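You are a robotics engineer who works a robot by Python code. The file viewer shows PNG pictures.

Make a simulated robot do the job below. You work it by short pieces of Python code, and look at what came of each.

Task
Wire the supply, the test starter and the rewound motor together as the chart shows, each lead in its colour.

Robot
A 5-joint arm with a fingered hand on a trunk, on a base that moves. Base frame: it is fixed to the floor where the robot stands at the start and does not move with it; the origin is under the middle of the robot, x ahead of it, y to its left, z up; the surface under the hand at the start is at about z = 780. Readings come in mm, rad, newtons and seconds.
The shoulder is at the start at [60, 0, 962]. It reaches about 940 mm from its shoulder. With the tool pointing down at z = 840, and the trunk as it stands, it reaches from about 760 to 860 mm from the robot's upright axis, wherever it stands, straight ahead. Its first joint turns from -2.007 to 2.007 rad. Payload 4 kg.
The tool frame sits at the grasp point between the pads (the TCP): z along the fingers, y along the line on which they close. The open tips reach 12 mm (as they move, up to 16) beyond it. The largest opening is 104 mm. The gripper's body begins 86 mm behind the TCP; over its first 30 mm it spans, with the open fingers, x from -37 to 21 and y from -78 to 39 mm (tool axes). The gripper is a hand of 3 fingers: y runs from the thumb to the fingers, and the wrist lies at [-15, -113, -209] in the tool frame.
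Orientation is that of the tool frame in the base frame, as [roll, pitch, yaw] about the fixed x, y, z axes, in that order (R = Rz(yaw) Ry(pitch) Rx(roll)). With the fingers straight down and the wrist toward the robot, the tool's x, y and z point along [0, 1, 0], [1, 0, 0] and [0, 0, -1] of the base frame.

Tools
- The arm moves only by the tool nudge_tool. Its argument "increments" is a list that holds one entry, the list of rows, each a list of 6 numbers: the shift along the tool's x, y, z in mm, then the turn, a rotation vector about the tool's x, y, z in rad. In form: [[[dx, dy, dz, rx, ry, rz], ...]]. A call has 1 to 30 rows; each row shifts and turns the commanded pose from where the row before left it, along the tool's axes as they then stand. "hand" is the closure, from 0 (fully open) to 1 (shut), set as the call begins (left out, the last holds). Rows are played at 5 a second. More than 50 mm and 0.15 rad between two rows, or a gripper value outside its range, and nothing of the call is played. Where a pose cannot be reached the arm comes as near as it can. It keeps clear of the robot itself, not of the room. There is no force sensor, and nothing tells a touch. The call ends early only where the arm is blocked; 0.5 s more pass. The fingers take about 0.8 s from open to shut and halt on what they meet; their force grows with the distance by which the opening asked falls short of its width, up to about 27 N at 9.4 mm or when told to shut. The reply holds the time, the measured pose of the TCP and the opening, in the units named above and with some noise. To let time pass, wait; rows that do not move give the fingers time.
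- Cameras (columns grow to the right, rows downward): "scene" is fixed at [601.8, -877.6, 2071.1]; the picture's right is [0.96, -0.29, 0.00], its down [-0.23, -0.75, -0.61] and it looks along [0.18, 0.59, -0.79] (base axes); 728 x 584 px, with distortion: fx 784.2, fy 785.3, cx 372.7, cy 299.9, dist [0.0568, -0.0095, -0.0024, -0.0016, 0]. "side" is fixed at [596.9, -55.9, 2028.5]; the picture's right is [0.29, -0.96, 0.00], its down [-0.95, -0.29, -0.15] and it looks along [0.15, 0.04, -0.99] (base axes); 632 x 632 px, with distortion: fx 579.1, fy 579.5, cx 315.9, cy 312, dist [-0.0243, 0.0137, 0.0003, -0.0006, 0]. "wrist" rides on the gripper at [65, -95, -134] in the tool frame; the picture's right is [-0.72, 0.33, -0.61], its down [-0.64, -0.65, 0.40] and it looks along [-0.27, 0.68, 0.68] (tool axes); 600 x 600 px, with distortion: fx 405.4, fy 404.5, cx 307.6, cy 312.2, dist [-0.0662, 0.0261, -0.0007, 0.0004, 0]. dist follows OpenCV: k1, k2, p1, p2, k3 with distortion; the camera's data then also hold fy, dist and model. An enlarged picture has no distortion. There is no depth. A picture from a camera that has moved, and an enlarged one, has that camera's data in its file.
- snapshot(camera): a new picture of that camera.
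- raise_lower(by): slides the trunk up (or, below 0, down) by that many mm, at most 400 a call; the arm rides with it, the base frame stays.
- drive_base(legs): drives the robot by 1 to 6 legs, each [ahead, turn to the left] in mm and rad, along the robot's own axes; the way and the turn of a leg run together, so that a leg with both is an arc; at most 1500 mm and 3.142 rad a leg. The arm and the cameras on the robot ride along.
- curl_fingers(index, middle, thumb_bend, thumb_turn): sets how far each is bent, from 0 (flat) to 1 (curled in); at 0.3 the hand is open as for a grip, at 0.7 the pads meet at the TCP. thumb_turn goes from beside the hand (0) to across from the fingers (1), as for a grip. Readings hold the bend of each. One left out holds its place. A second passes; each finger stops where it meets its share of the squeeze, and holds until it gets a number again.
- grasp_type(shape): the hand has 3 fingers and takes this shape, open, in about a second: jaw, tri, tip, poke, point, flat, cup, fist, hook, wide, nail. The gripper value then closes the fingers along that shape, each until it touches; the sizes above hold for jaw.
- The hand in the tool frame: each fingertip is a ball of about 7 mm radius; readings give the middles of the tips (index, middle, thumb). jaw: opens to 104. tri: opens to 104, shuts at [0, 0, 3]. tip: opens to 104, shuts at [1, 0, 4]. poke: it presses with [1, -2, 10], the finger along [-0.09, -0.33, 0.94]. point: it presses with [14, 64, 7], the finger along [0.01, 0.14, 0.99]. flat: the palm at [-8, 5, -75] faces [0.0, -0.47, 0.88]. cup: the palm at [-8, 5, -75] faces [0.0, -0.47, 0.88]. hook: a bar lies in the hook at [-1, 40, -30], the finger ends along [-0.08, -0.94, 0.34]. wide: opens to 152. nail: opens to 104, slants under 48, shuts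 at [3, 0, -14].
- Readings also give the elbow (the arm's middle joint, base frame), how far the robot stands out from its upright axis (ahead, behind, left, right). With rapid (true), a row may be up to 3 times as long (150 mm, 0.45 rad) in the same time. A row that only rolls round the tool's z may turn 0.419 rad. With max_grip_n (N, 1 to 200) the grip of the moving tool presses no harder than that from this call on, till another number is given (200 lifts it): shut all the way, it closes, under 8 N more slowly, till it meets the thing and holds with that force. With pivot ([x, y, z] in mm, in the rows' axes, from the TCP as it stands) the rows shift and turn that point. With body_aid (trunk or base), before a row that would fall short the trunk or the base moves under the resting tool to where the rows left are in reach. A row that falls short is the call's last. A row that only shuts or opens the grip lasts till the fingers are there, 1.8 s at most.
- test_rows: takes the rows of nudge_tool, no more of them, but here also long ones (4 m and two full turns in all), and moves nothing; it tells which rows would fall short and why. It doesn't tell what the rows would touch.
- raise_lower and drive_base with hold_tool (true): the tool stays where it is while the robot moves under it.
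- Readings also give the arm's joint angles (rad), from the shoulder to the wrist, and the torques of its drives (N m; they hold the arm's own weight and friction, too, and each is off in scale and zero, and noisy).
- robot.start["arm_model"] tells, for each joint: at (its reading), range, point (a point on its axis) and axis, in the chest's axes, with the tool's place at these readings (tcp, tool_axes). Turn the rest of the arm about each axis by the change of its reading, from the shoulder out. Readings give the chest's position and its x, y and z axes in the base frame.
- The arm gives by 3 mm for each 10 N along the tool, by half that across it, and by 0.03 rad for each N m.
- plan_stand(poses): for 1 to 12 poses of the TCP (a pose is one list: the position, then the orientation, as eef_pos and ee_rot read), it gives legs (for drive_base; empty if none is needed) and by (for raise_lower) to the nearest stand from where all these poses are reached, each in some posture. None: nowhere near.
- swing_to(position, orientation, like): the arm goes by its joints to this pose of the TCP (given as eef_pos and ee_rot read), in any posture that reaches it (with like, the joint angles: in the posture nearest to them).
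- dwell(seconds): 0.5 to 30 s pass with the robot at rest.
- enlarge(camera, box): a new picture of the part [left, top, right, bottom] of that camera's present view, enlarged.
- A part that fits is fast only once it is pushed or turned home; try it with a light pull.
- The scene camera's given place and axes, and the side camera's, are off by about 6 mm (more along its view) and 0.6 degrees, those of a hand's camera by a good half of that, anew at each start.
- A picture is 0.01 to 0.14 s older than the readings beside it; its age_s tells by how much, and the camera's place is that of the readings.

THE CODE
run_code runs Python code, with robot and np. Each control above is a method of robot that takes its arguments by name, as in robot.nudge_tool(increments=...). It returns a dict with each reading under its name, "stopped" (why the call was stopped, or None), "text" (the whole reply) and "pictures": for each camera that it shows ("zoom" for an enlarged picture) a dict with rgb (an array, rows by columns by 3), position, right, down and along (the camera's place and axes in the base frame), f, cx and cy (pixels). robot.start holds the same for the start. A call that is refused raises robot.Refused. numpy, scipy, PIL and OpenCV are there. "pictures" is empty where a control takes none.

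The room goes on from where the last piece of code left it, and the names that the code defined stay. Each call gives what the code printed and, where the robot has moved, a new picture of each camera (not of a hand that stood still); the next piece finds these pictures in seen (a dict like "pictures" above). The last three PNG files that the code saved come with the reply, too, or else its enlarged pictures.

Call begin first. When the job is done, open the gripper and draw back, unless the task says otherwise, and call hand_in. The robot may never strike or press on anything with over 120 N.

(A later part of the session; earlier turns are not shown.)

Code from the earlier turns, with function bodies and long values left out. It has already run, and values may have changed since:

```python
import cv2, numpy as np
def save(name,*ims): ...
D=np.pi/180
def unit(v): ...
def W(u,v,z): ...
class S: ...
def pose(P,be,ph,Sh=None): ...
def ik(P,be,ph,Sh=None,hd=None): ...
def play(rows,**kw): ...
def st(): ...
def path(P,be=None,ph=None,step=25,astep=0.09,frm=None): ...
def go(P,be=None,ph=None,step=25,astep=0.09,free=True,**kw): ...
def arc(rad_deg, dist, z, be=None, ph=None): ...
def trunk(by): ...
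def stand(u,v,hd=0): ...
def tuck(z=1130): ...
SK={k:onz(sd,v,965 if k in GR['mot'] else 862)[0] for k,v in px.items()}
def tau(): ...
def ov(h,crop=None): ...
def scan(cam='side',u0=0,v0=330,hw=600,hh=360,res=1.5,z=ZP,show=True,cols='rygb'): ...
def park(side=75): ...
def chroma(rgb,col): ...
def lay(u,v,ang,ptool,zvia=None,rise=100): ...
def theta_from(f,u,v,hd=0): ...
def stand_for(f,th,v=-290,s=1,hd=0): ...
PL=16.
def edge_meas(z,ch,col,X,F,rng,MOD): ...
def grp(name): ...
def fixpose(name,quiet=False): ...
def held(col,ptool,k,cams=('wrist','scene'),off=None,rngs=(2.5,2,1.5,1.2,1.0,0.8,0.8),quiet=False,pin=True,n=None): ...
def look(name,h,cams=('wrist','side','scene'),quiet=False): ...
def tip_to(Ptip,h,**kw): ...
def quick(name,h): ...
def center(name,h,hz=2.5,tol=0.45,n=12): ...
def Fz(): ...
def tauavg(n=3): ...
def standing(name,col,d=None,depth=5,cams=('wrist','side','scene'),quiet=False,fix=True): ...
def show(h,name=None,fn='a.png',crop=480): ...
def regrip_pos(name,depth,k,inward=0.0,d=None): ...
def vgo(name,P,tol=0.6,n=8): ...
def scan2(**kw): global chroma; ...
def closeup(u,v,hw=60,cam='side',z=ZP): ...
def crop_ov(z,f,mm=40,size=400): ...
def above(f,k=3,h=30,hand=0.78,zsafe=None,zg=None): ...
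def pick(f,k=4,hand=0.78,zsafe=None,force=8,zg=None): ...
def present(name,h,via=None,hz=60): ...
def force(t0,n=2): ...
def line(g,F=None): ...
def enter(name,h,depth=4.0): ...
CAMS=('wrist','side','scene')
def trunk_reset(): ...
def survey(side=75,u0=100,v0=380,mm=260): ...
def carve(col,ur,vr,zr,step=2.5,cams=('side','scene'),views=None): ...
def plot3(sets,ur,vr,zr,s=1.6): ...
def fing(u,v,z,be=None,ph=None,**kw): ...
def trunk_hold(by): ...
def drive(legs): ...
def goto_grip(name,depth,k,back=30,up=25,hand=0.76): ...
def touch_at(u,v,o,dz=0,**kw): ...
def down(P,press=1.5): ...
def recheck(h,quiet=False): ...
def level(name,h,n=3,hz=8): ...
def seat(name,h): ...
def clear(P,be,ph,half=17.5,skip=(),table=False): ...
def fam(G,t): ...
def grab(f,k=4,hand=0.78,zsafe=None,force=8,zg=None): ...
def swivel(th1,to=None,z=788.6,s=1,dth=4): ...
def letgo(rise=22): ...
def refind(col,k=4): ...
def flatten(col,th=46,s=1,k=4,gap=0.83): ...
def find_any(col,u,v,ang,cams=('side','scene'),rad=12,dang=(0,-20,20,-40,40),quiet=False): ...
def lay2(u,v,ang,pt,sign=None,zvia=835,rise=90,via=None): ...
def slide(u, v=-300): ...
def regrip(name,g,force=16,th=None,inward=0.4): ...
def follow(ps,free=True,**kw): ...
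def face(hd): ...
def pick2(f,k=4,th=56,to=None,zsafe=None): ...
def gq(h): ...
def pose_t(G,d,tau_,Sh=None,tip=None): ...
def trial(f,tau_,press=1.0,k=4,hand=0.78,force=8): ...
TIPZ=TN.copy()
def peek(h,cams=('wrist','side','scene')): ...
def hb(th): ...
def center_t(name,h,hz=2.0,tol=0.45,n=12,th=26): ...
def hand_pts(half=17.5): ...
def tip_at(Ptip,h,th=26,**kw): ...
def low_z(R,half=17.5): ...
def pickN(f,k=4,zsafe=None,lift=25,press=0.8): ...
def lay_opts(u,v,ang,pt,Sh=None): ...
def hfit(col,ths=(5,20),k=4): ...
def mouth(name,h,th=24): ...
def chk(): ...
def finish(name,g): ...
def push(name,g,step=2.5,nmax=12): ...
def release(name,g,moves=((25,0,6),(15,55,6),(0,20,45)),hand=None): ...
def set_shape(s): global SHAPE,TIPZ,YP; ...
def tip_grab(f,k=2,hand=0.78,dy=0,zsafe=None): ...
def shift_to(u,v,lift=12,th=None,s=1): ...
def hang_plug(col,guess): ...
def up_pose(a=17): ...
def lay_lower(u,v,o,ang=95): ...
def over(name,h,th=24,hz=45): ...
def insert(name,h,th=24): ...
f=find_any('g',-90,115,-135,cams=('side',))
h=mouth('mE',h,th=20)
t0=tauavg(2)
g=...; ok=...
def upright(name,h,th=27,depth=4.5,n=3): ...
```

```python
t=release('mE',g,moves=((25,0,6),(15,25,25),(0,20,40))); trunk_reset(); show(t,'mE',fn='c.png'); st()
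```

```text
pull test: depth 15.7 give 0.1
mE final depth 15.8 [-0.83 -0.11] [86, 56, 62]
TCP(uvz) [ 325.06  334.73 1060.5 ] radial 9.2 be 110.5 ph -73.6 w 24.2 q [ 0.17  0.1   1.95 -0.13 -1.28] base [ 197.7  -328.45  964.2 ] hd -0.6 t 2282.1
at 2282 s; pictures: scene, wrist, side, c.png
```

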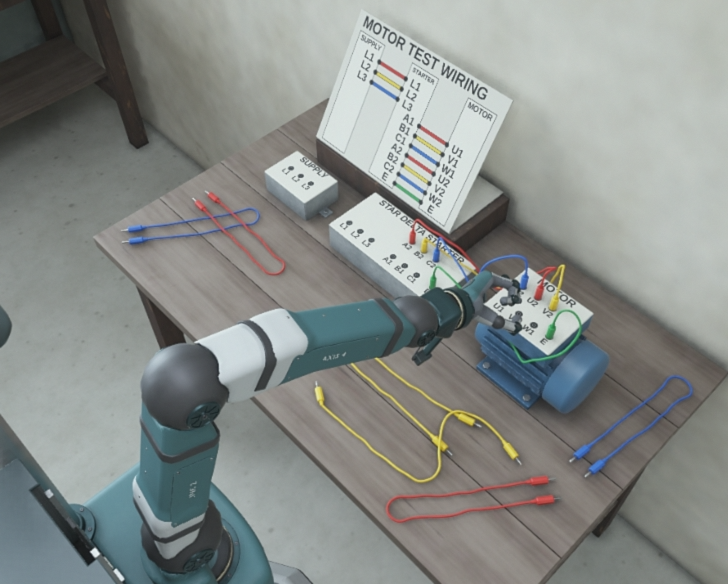

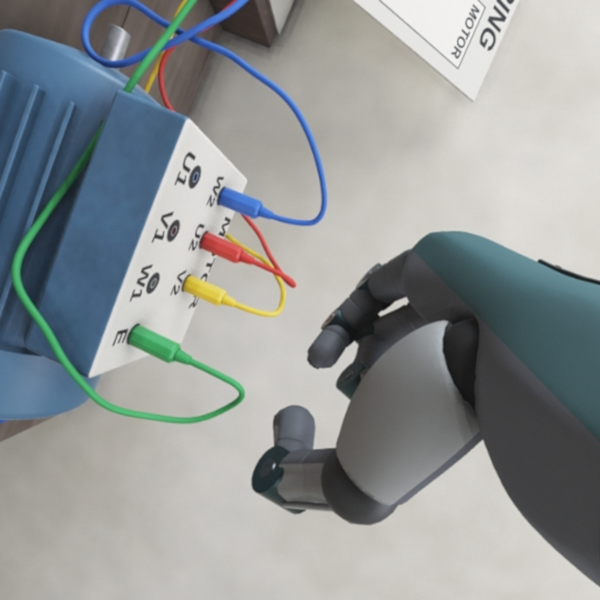

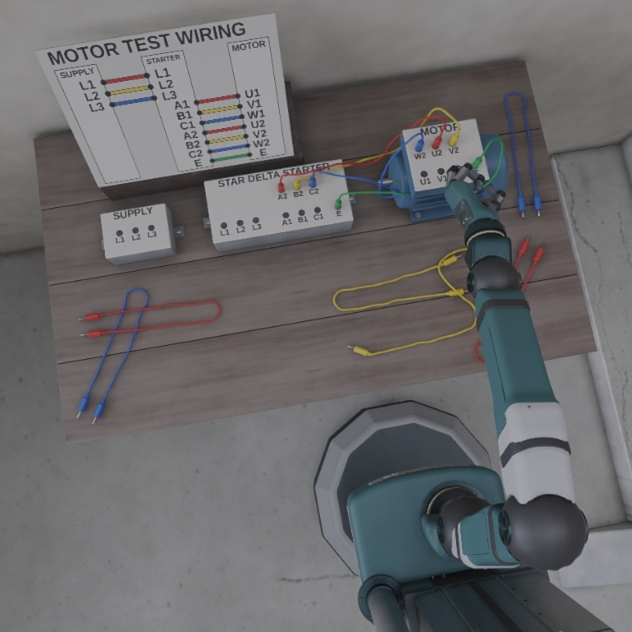

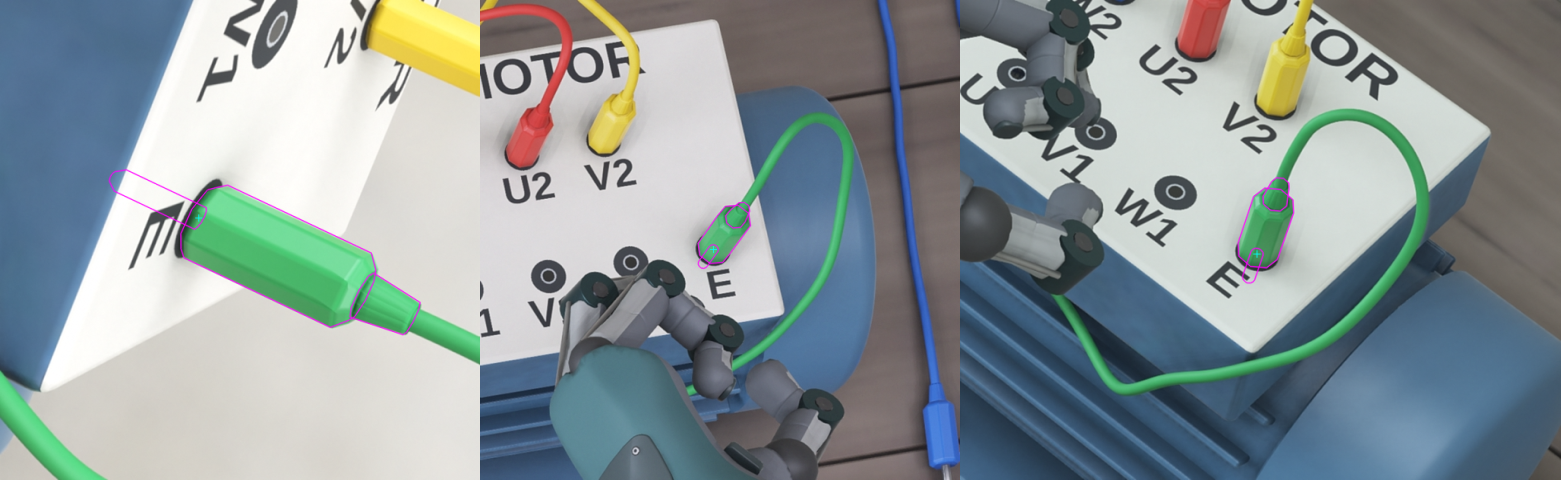

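```python
tuck(); stand(-120,-325,0)
arc(25,480,1130,135*D,0)
a=closeup(-400,190,190); b=closeup(-400,190,190,cam='scene'); save('b.png',a,b)
f1=find_any('b',-489,58,-147); f2=find_any('b',-521,76,-149)
print(theta_from(f1,-120,-325,0),theta_from(f2,-120,-325,0))
```

```text
TCP(uvz) [-113.63  232.55 1134.1 ] radial 2.5 be 135.1 ph -0.1 w 24.2 q [ 0.03 -0.1   1.72  0.74  0.  ] base [-120.18 -327.75  962.9 ] hd 0.5 t 2296.9
b C [-488.77   57.32  786.5 ] ang -148.0 [87, 9] 96 med 0.03
b C [-520.13   75.3   786.5 ] ang -149.6 [86, 0] 86 med 0.04
(np.float64(-7.5950985616822875), np.float64(1.0), array([-0.83,  0.37,  0.  ,  2.22,  0.  , -0.1 , -0.22])) (np.float64(-8.15505760566455), np.float64(1.0), array([-0.85,  0.44,  0.  ,  2.09,  0.  , -0.05, -0.23]))
at 2299 s; pictures: scene, wrist, side, b.png
```

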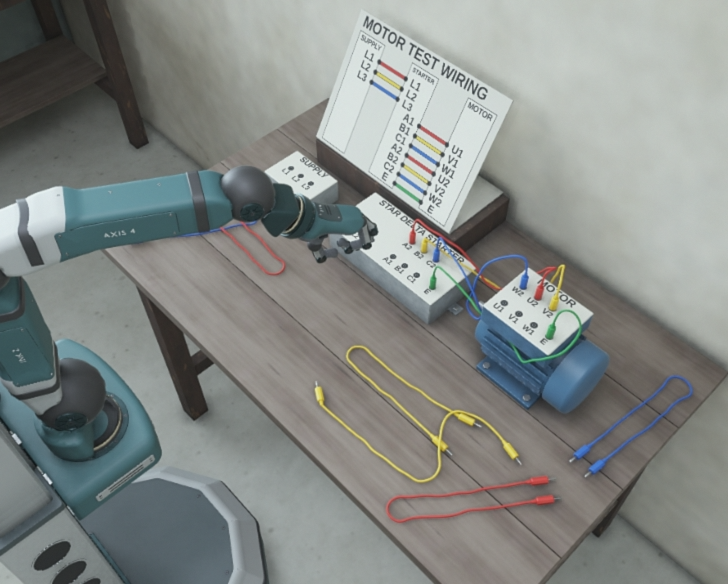

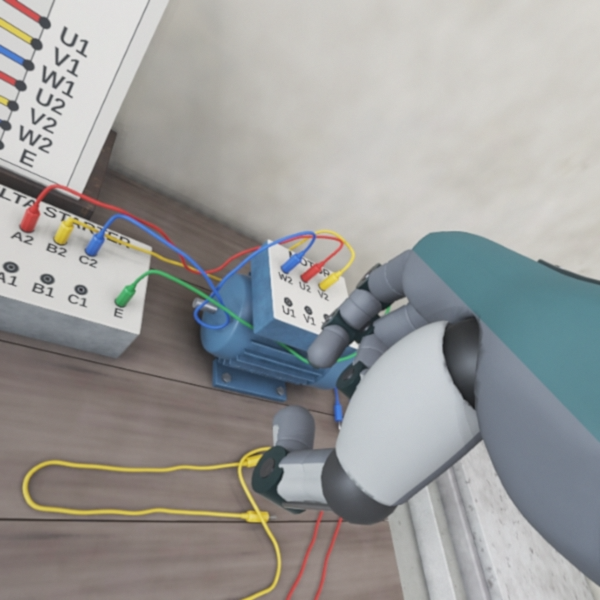

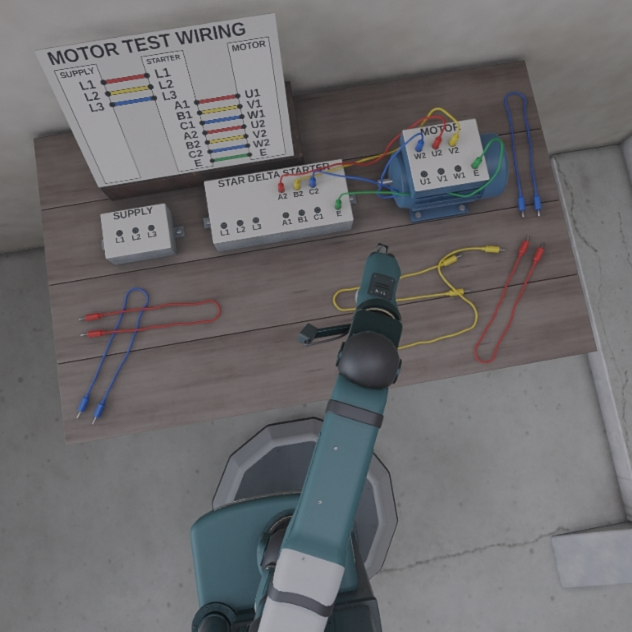

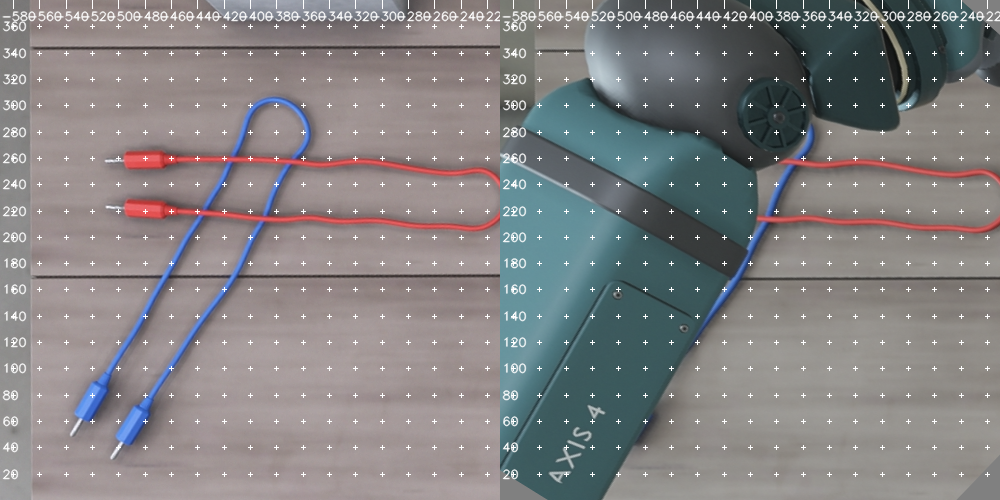

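```python
set_shape('tip')
arc(-46,500,950,145*D,0)
P,pt,a=tip_grab(f1,k=2)
shift_to(-405,62)
arc(-10,520,950,145*D,0)
set_shape('nail')
f=find_any('b',-405,62,-160,cams=('side',),rad=20)
save('c.png',a,closeup(-400,190,190))
print(theta_from(f,-120,-328,0))
```

```text
pick theta -7.9 s 1.0 be 142.3 ph -13.0 q [-0.84  0.33  0.    2.21  0.   -0.05 -0.23]
wrist check [-0.19 -1.24  0.  ] [53] dy -0.2
down err [-0.05  0.97  0.83] Fz 4.2
w 20.5
Traceback (most recent call last):
  File "code182", line 4, in <module>
    shift_to(-405,62)
    ~~~~~~~~^^^^^^^^^
  File "code152", line 14, in shift_to
    go(S.Pc+[0,0,lift],step=5); P,be,ph=fam(W(u,v,789+lift),t); go(P,be,ph,step=10); chk(); go(P-[0,0,lift],step=5)
                                                                                     ~~~^^
  File "code149", line 3, in chk
    if S.w<0.6 and dist<18: raise Exception('plug lost, width %.1f tips %.1f'%(S.w,dist))
                            ^^^^^^^^^^^^^^^^^^^^^^^^^^^^^^^^^^^^^^^^^^^^^^^^^^^^^^^^^^^^^
Exception: plug lost, width 0.0 tips 8.9
at 2320 s; pictures: scene, wrist, side, 3364_zoom.png, 3368_zoom.png
```

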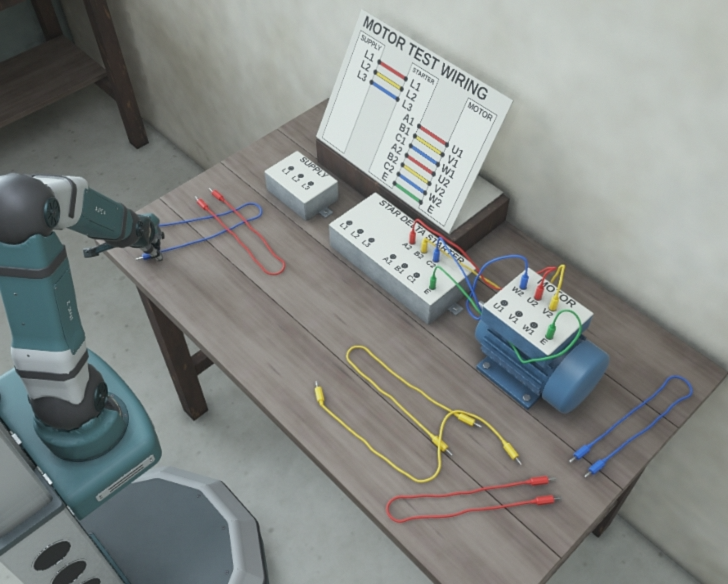

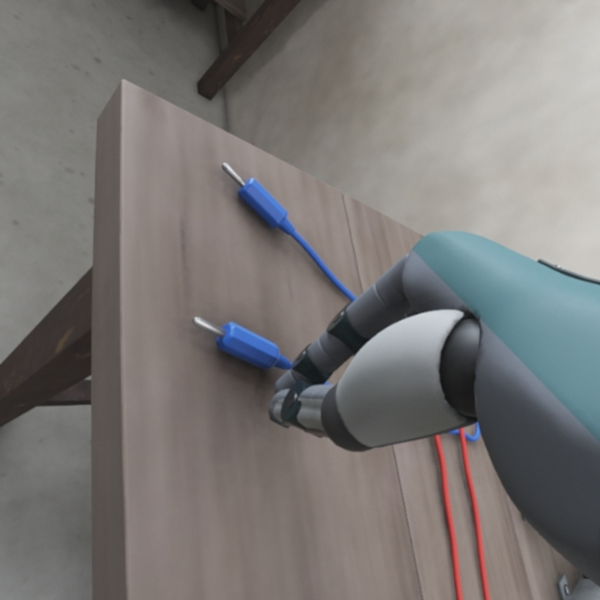

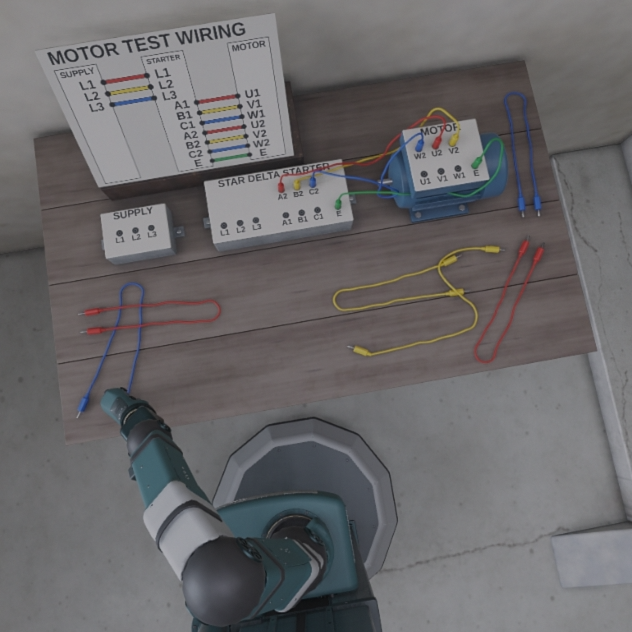

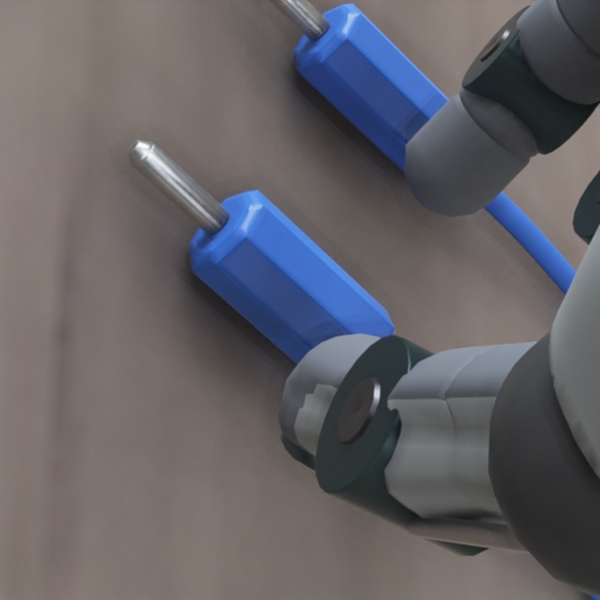

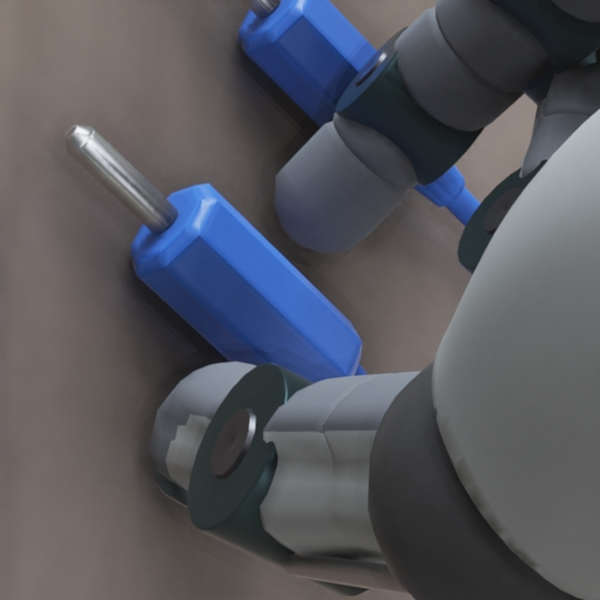

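```python
go(S.Pc+[0,0,40],step=10,hand=0.78); go(S.Pc+[0,0,100],step=25)
arc(0,520,1000,145*D,0)
set_shape('nail')
f=find_any('b',-432,48,-165,cams=('side',),rad=20)
save('c.png',*ov(f),closeup(-400,190,190))
print(theta_from(f,-120,-328,0))
```

```text
b C [-433.79   54.43  786.5 ] ang -160.7 [86] 86 med 0.04
(np.float64(-21.195758048219925), np.float64(1.0), array([-0.77,  0.29,  0.  ,  2.39,  0.  , -0.27, -0.57]))
at 2331 s; pictures: scene, wrist, side, c.png
```

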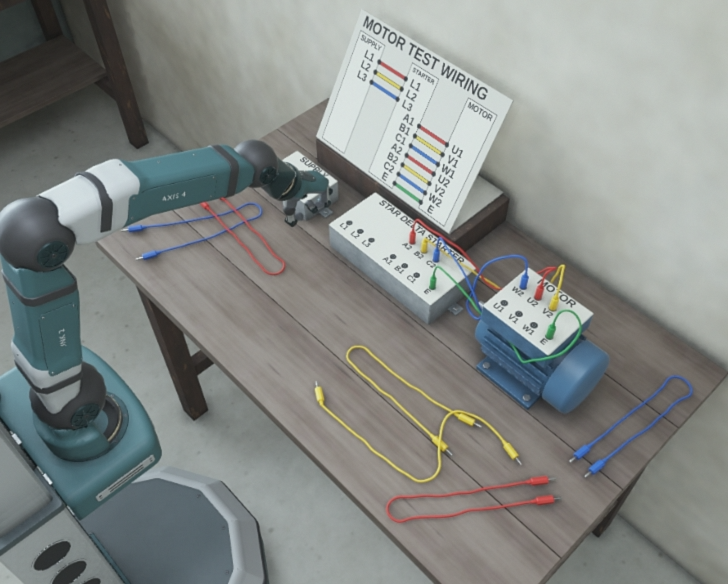

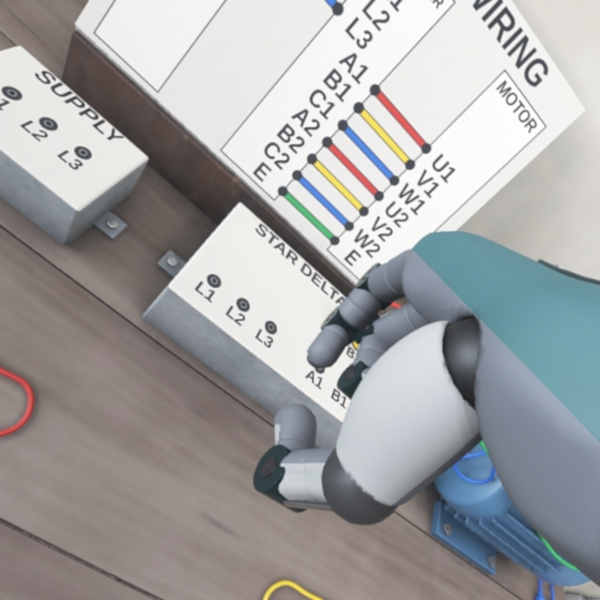

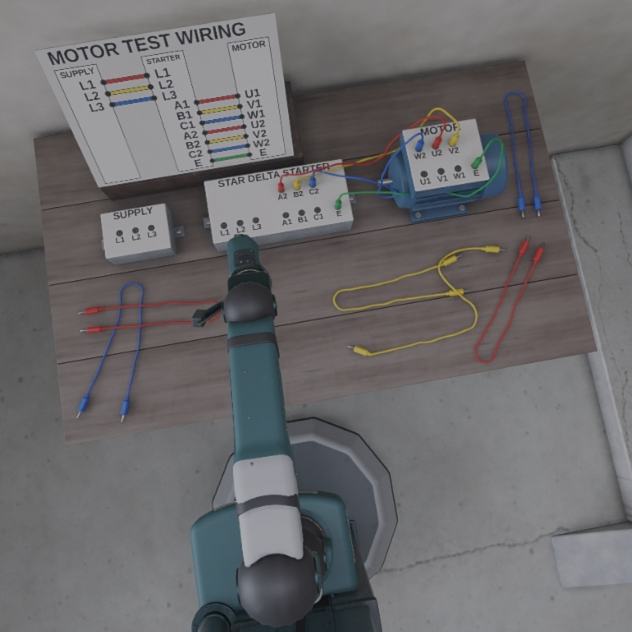

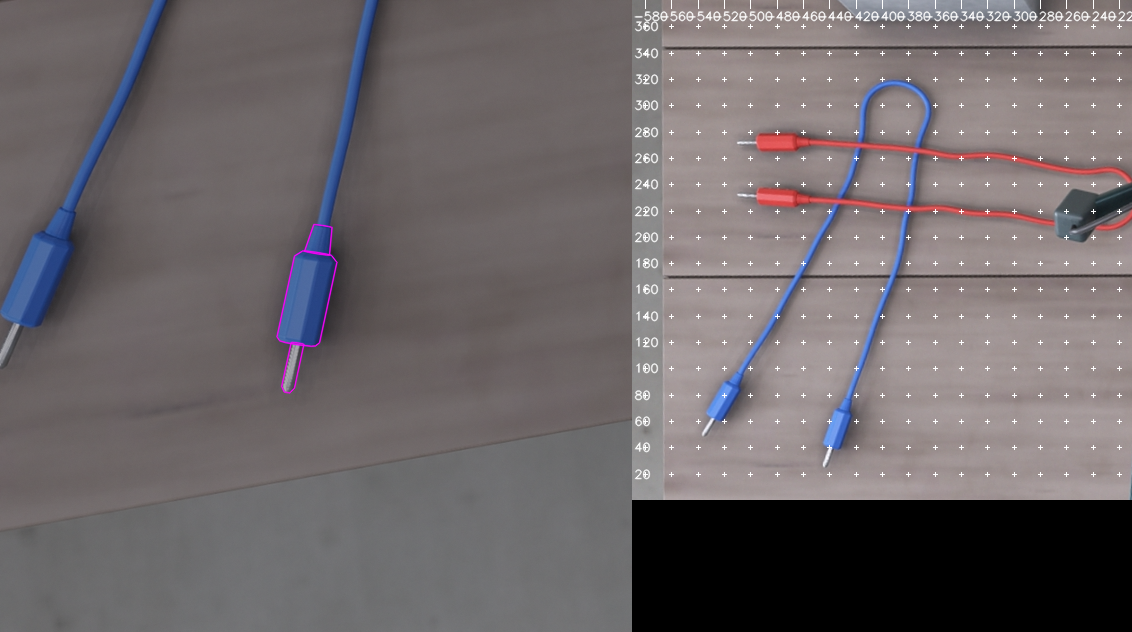

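```python
arc(-42,470,930,145*D,0)
h=pickN(f,4,lift=18)
st()
save('b.png',h['pre'],*ov(h))
```

```text
pick theta -21.5 s 1.0 be 138.0 ph -33.3 q [-0.77  0.29  0.    2.39  0.   -0.26 -0.58]
wrist check [0.69 1.06 0.  ] [56] dy -0.3
down err [-1.45  1.44  1.04] Fz 1.1
w 8.0 [4.2, 9.4, -14.2] [3.1, -12.9, -15.2]
held: theta -22.4 pt [ 0.92 -0.01 -0.38] k 5.7 off [ 0.73 -1.95  1.81] tt [ 36.97  -2.23 -26.8 ] [44] 44 dil [0.05]
TCP(uvz) [-431.14   65.95  793.2 ] radial -44.1 be 138.0 ph -33.0 w 8.0 q [-0.78  0.25  2.38 -0.22 -0.58] base [-120.   -326.27  963.6 ] hd 0.5 t 2344.8
at 2345 s; pictures: scene, wrist, side, b.png
```

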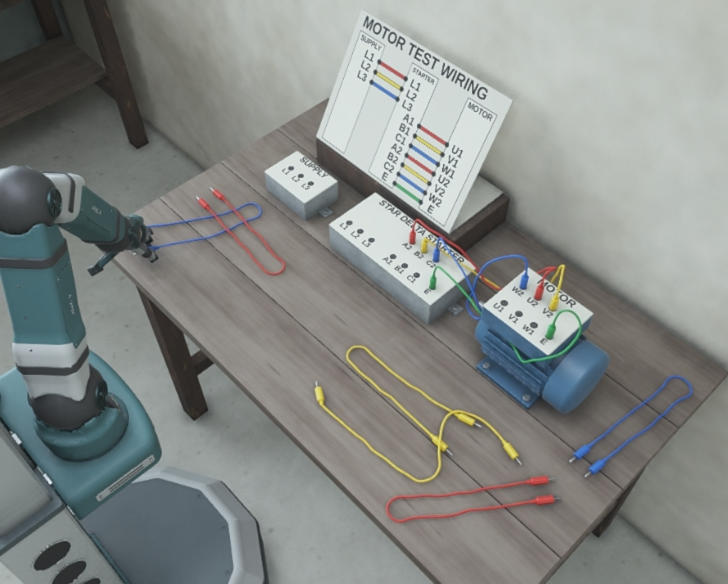

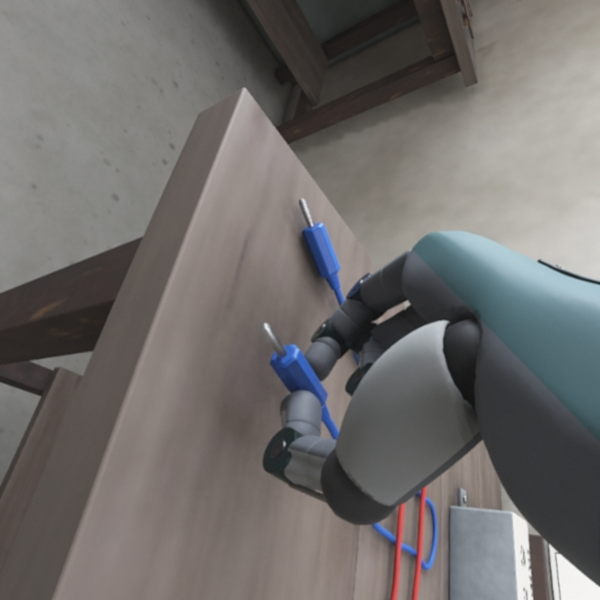

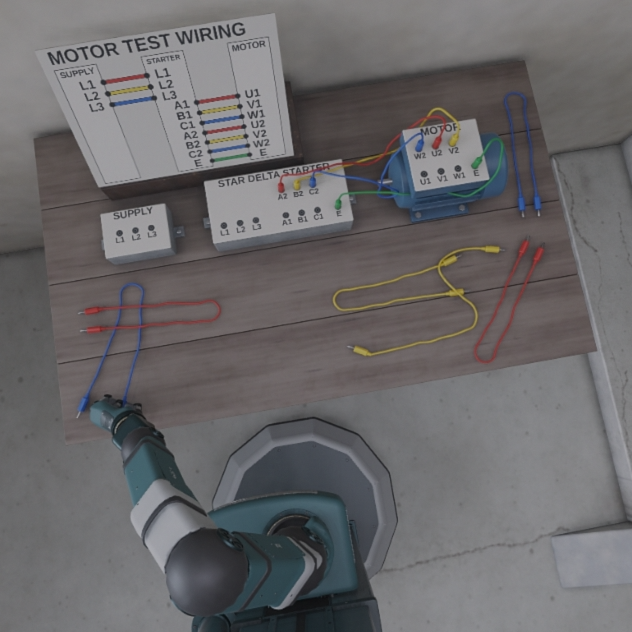

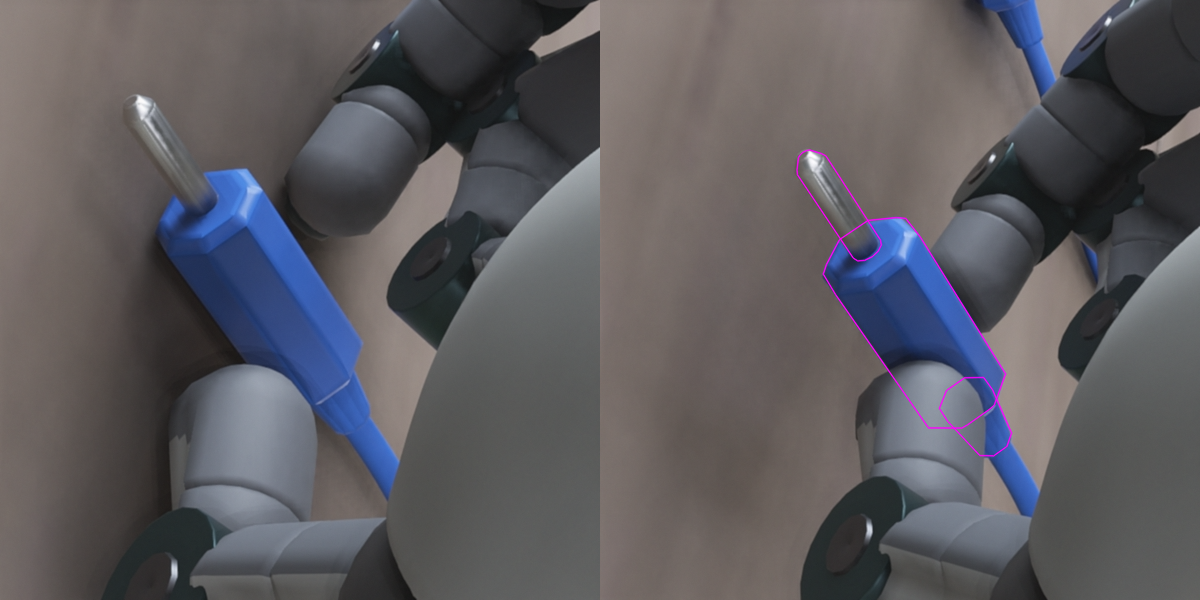

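```python
go(S.Pc+[0,0,10],step=5)
drive([[-50,0]]); chk(); a=closeup(-400,170,190)
drive([[-50,0]]); chk(); b=closeup(-400,170,190); st()
save('c.png',a,b)
```

```text
TCP(uvz) [-430.66  -32.57  804.5 ] radial -43.8 be 138.1 ph -33.1 w 8.0 q [-0.78  0.21  2.38 -0.18 -0.58] base [-120.37 -426.49  964.5 ] hd 0.6 t 2347.7
at 2348 s; pictures: scene, wrist, side, c.png
```

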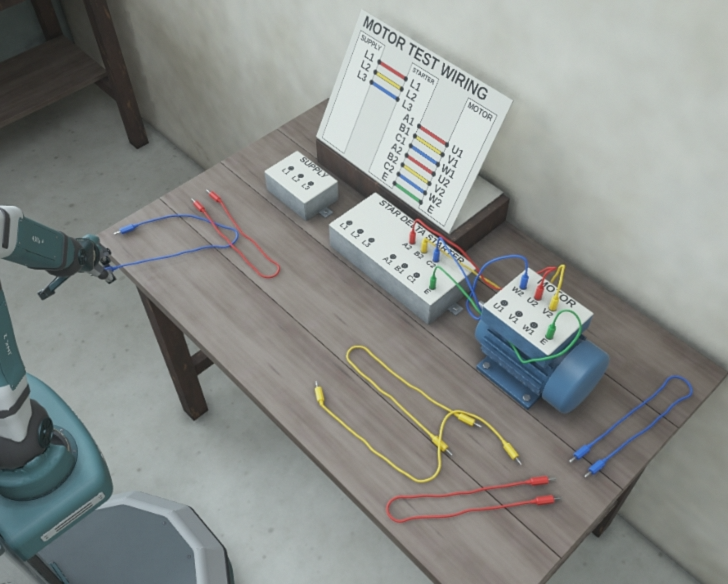

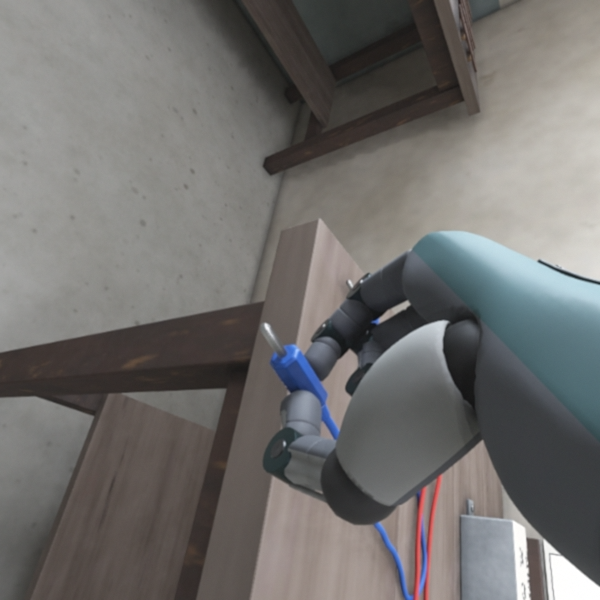

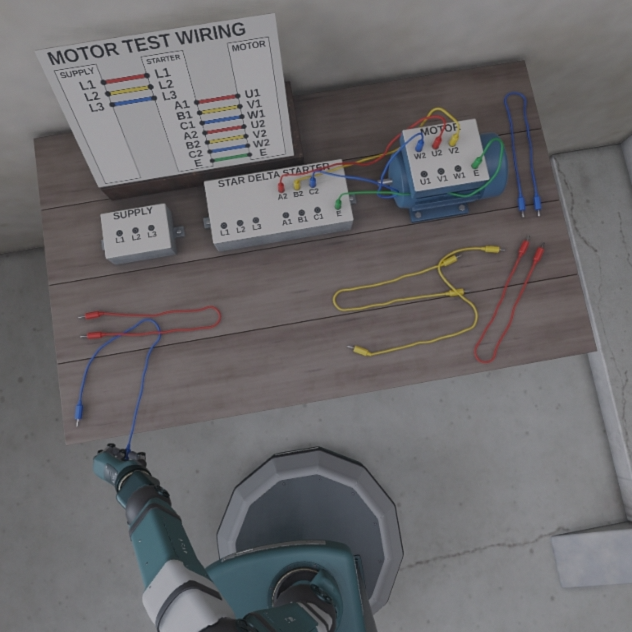

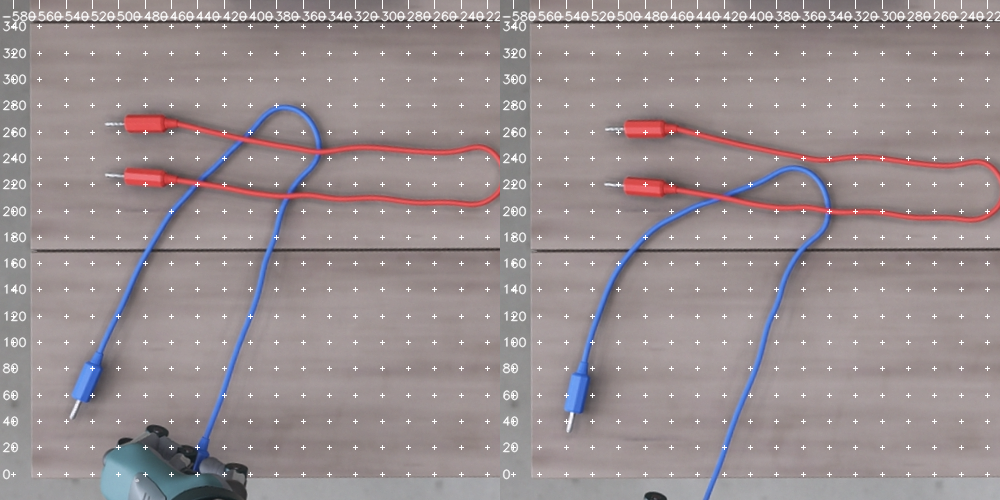

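```python
arc(-32,440,805); chk(); a=closeup(-380,170,190)
drive([[-45,0]]); arc(-22,440,805); chk(); b=closeup(-380,170,190); st()
save('b.png',a,b)
```

```text
big err [-2.09  1.75  4.5 ]
big err [ 0.14 -0.01  4.8 ]
TCP(uvz) [-284.66   -3.58  809.8 ] radial -22.8 be 137.7 ph -33.1 w 7.6 q [-0.41  0.17  2.43 -0.19 -0.58] base [-120.52 -471.98  963.  ] hd 0.5 t 2352.7
at 2353 s; pictures: scene, wrist, side, b.png
```

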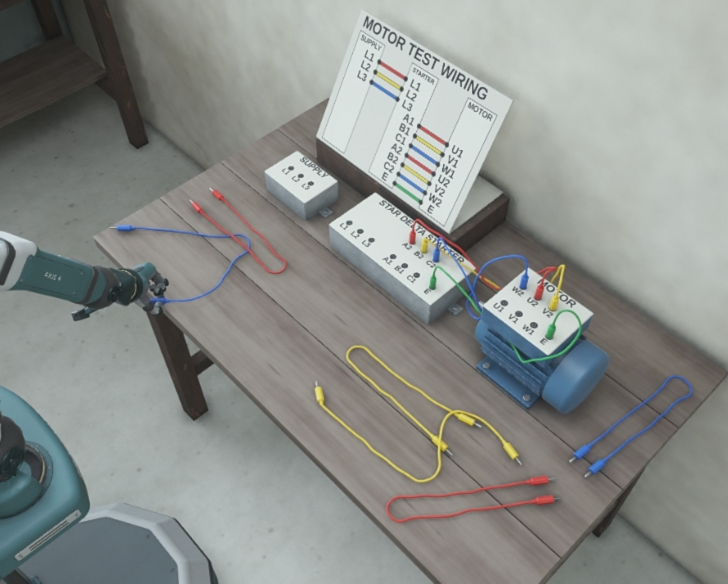

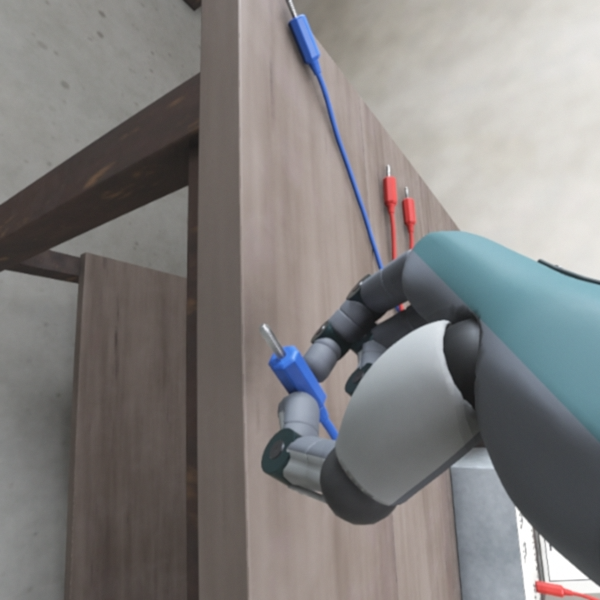

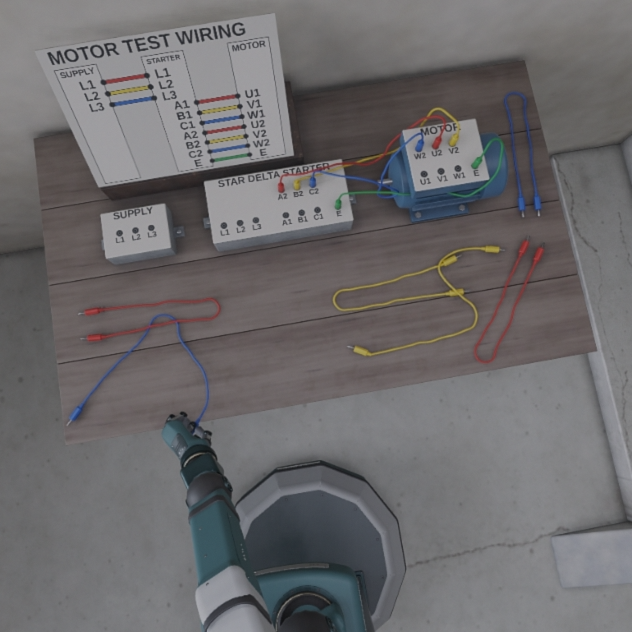

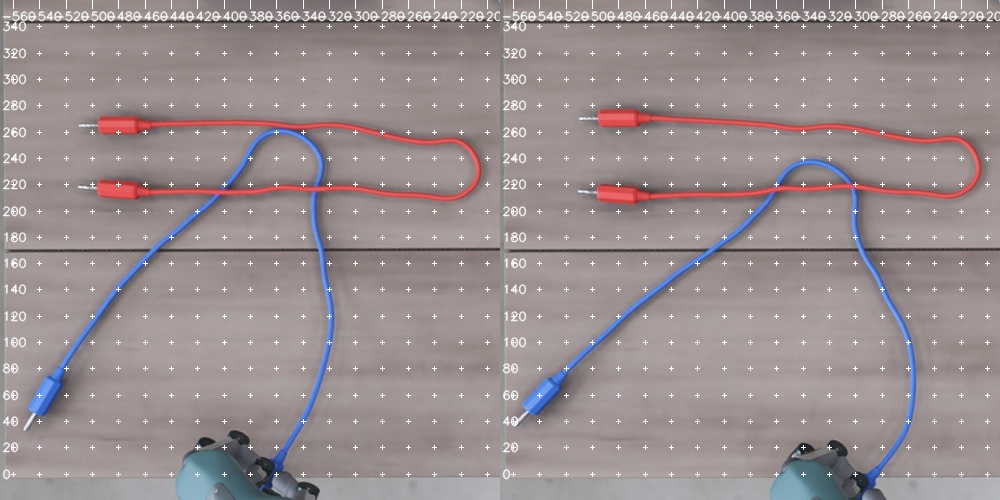

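```python
drive([[-25,0]]); arc(-8,440,808); chk(); a=closeup(-370,170,200)
drive([[-20,0]]); arc(6,440,808); chk(); b=closeup(-330,170,230); st()
save('c.png',a,b)
```

```text
TCP(uvz) [-74.9  -16.73 809.7 ] radial 5.2 be 137.5 ph -33.7 w 7.1 q [ 0.08  0.17  2.43 -0.19 -0.58] base [-121.51 -515.13  964.5 ] hd 0.5 t 2357.1
at 2357 s; pictures: scene, wrist, side, c.png
```

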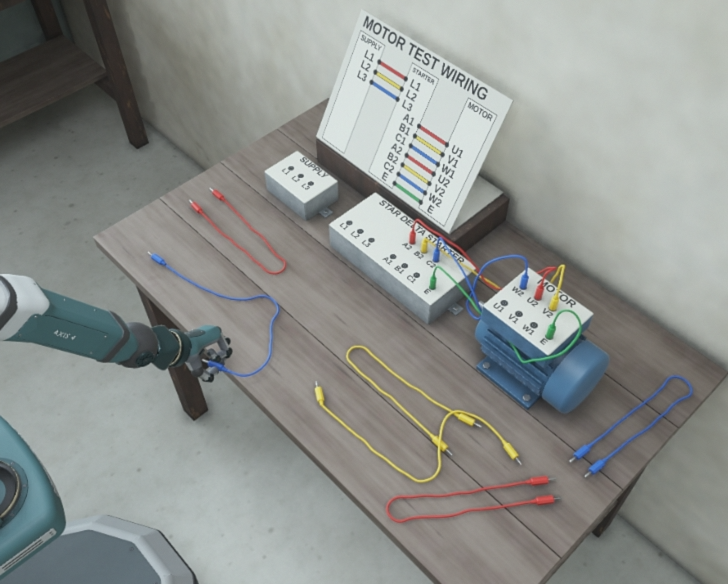

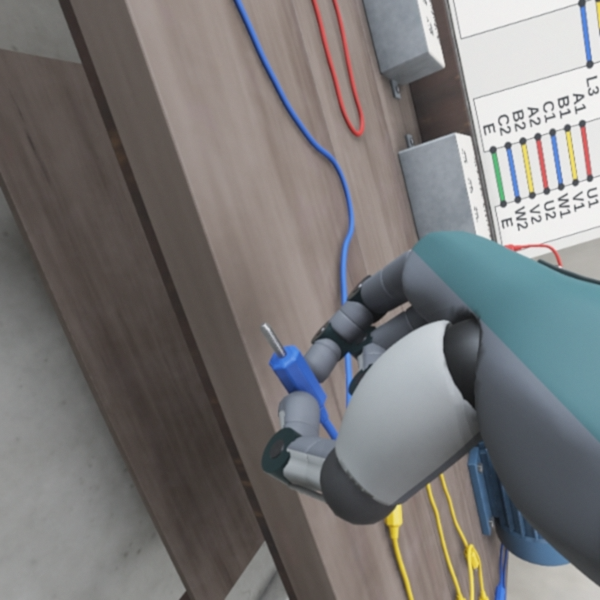

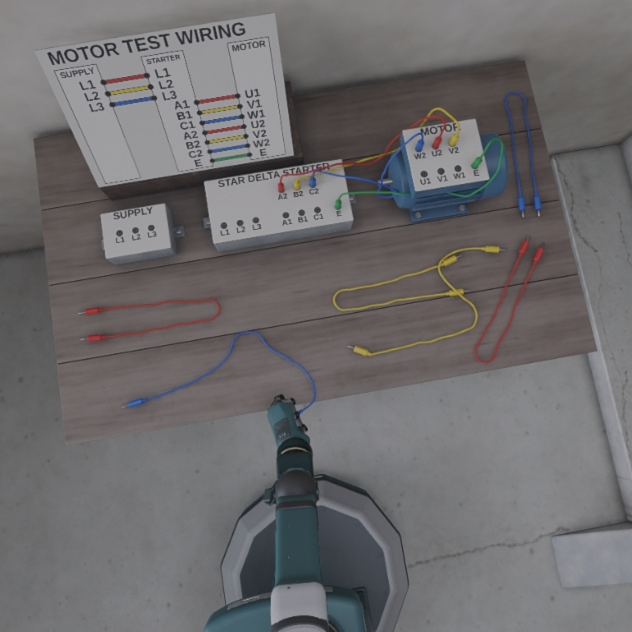

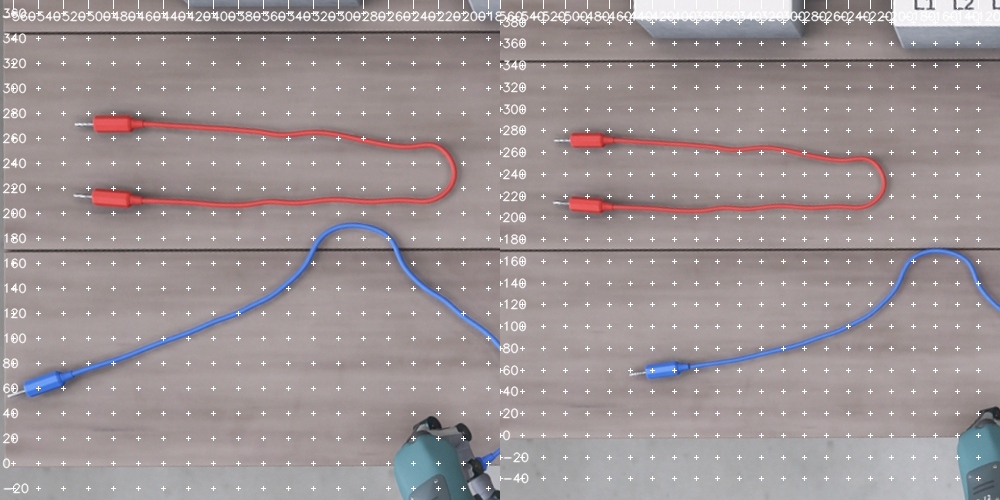

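```python
go(W(-30,60,900),step=14); chk()
drive([[90,0]]); chk()
be,ph=hb(24)
go(W(20,190,1000),(S.be+be)/2,(S.ph+ph)/2,step=14); chk()
drive([[95,0]]); chk()
go(W(70,290,1000),be,ph,step=14); chk()
h=hfit('b',(-20,-5)); st()
save('b.png',*ov(h))
```

```text
held theta -28.3 y -0.01 k 4.9 out 3.0 w 7.7 41
TCP(uvz) [  70.27  288.82 1001.6 ] radial 15.6 be 108.9 ph -75.2 w 7.7 q [ 0.26  0.12  2.13 -0.36 -1.31] base [-119.52 -333.79  964.6 ] hd 0.5 t 2366.8
at 2367 s; pictures: scene, wrist, side, b.png
```

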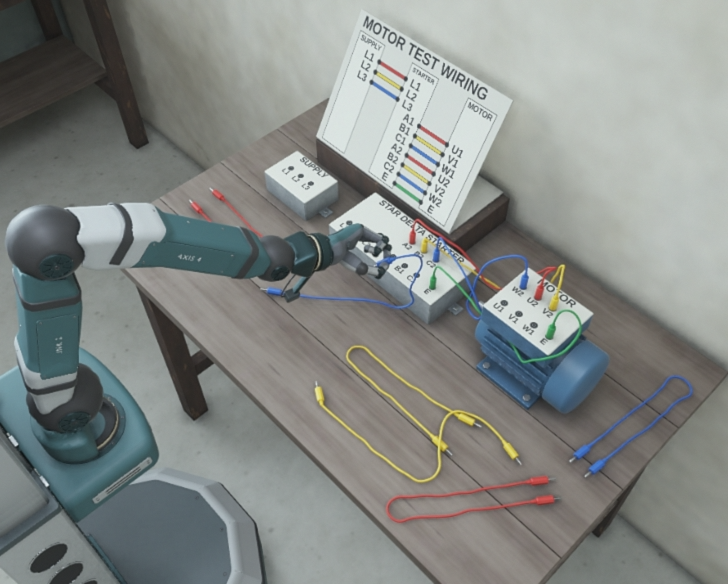

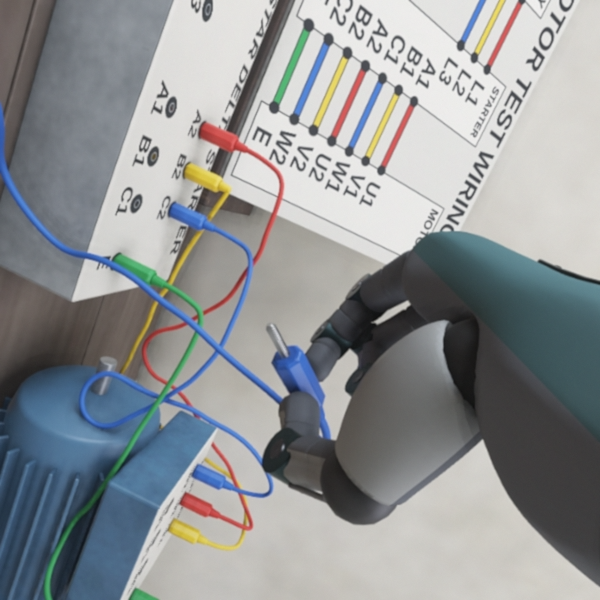

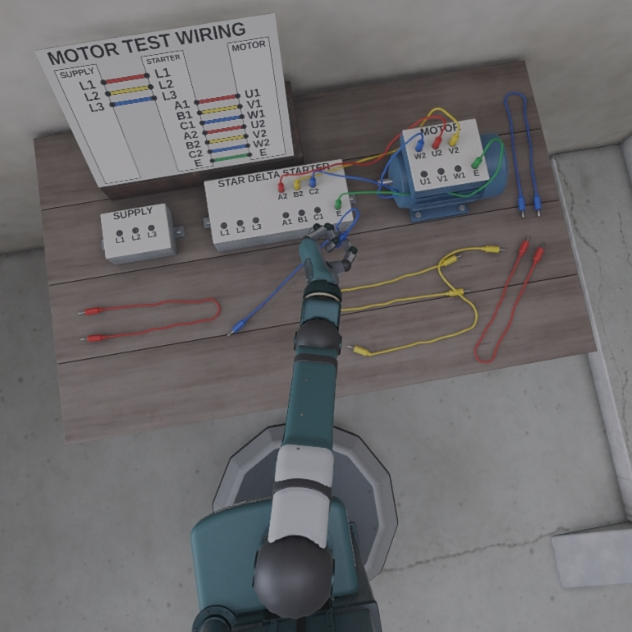

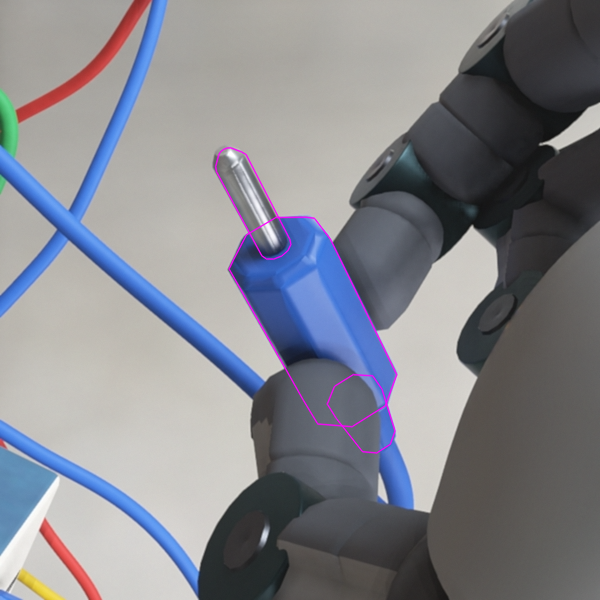

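```python
def flatten(u,v,th=20,z=789,zv=850,grip=5):
    P,be,ph=fam(W(u,v,z),-th*D); print('flatten',clear(P,be,ph),ik(P,be,ph))
    c=min((clear(p,b,f_,13)[0] for p,b,f_ in path(P+[0,0,zv-z],be,ph,12)),key=lambda x:x[1]); print(c)
    if c[1]<8: raise Exception('too close')
    go(P+[0,0,zv-z],be,ph,step=14); chk(); go(P+[0,0,14],step=10); go(P+[0,0,4],step=4); go(P,step=2,free=False); print('err',S.err)
    play([[0]*6]*2,hand=1.0,max_grip_n=12); go(P+[0,0,10],step=4); go(P+[0,0,40],step=10); chk()
go(W(110,260,960),step=14)
flatten(125,280,th=22,zv=880)
h=hfit('b',(0,15)); st()
save('c.png',*ov(h))
```

```text
flatten [('motor', 56.3, 4), ('starter', 63.3, 2), ('foot', 75.6, 4)] [ 0.45  0.59  0.    1.91  0.   -0.09  0.59]
('motor', 65.3, 4)
err [-0.77  0.18 -0.7 ]
  held theta 15.7 y -0.04 k 5.2 out 1.5 w 5.1 53
TCP(uvz) [123.47 283.56 814.1 ] radial 26.7 be 137.6 ph 33.6 w 5.1 q [ 0.45  0.51  1.91 -0.01  0.59] base [-120.42 -333.34  964.5 ] hd 0.5 t 2381.3
at 2382 s; pictures: scene, wrist, side, c.png
```

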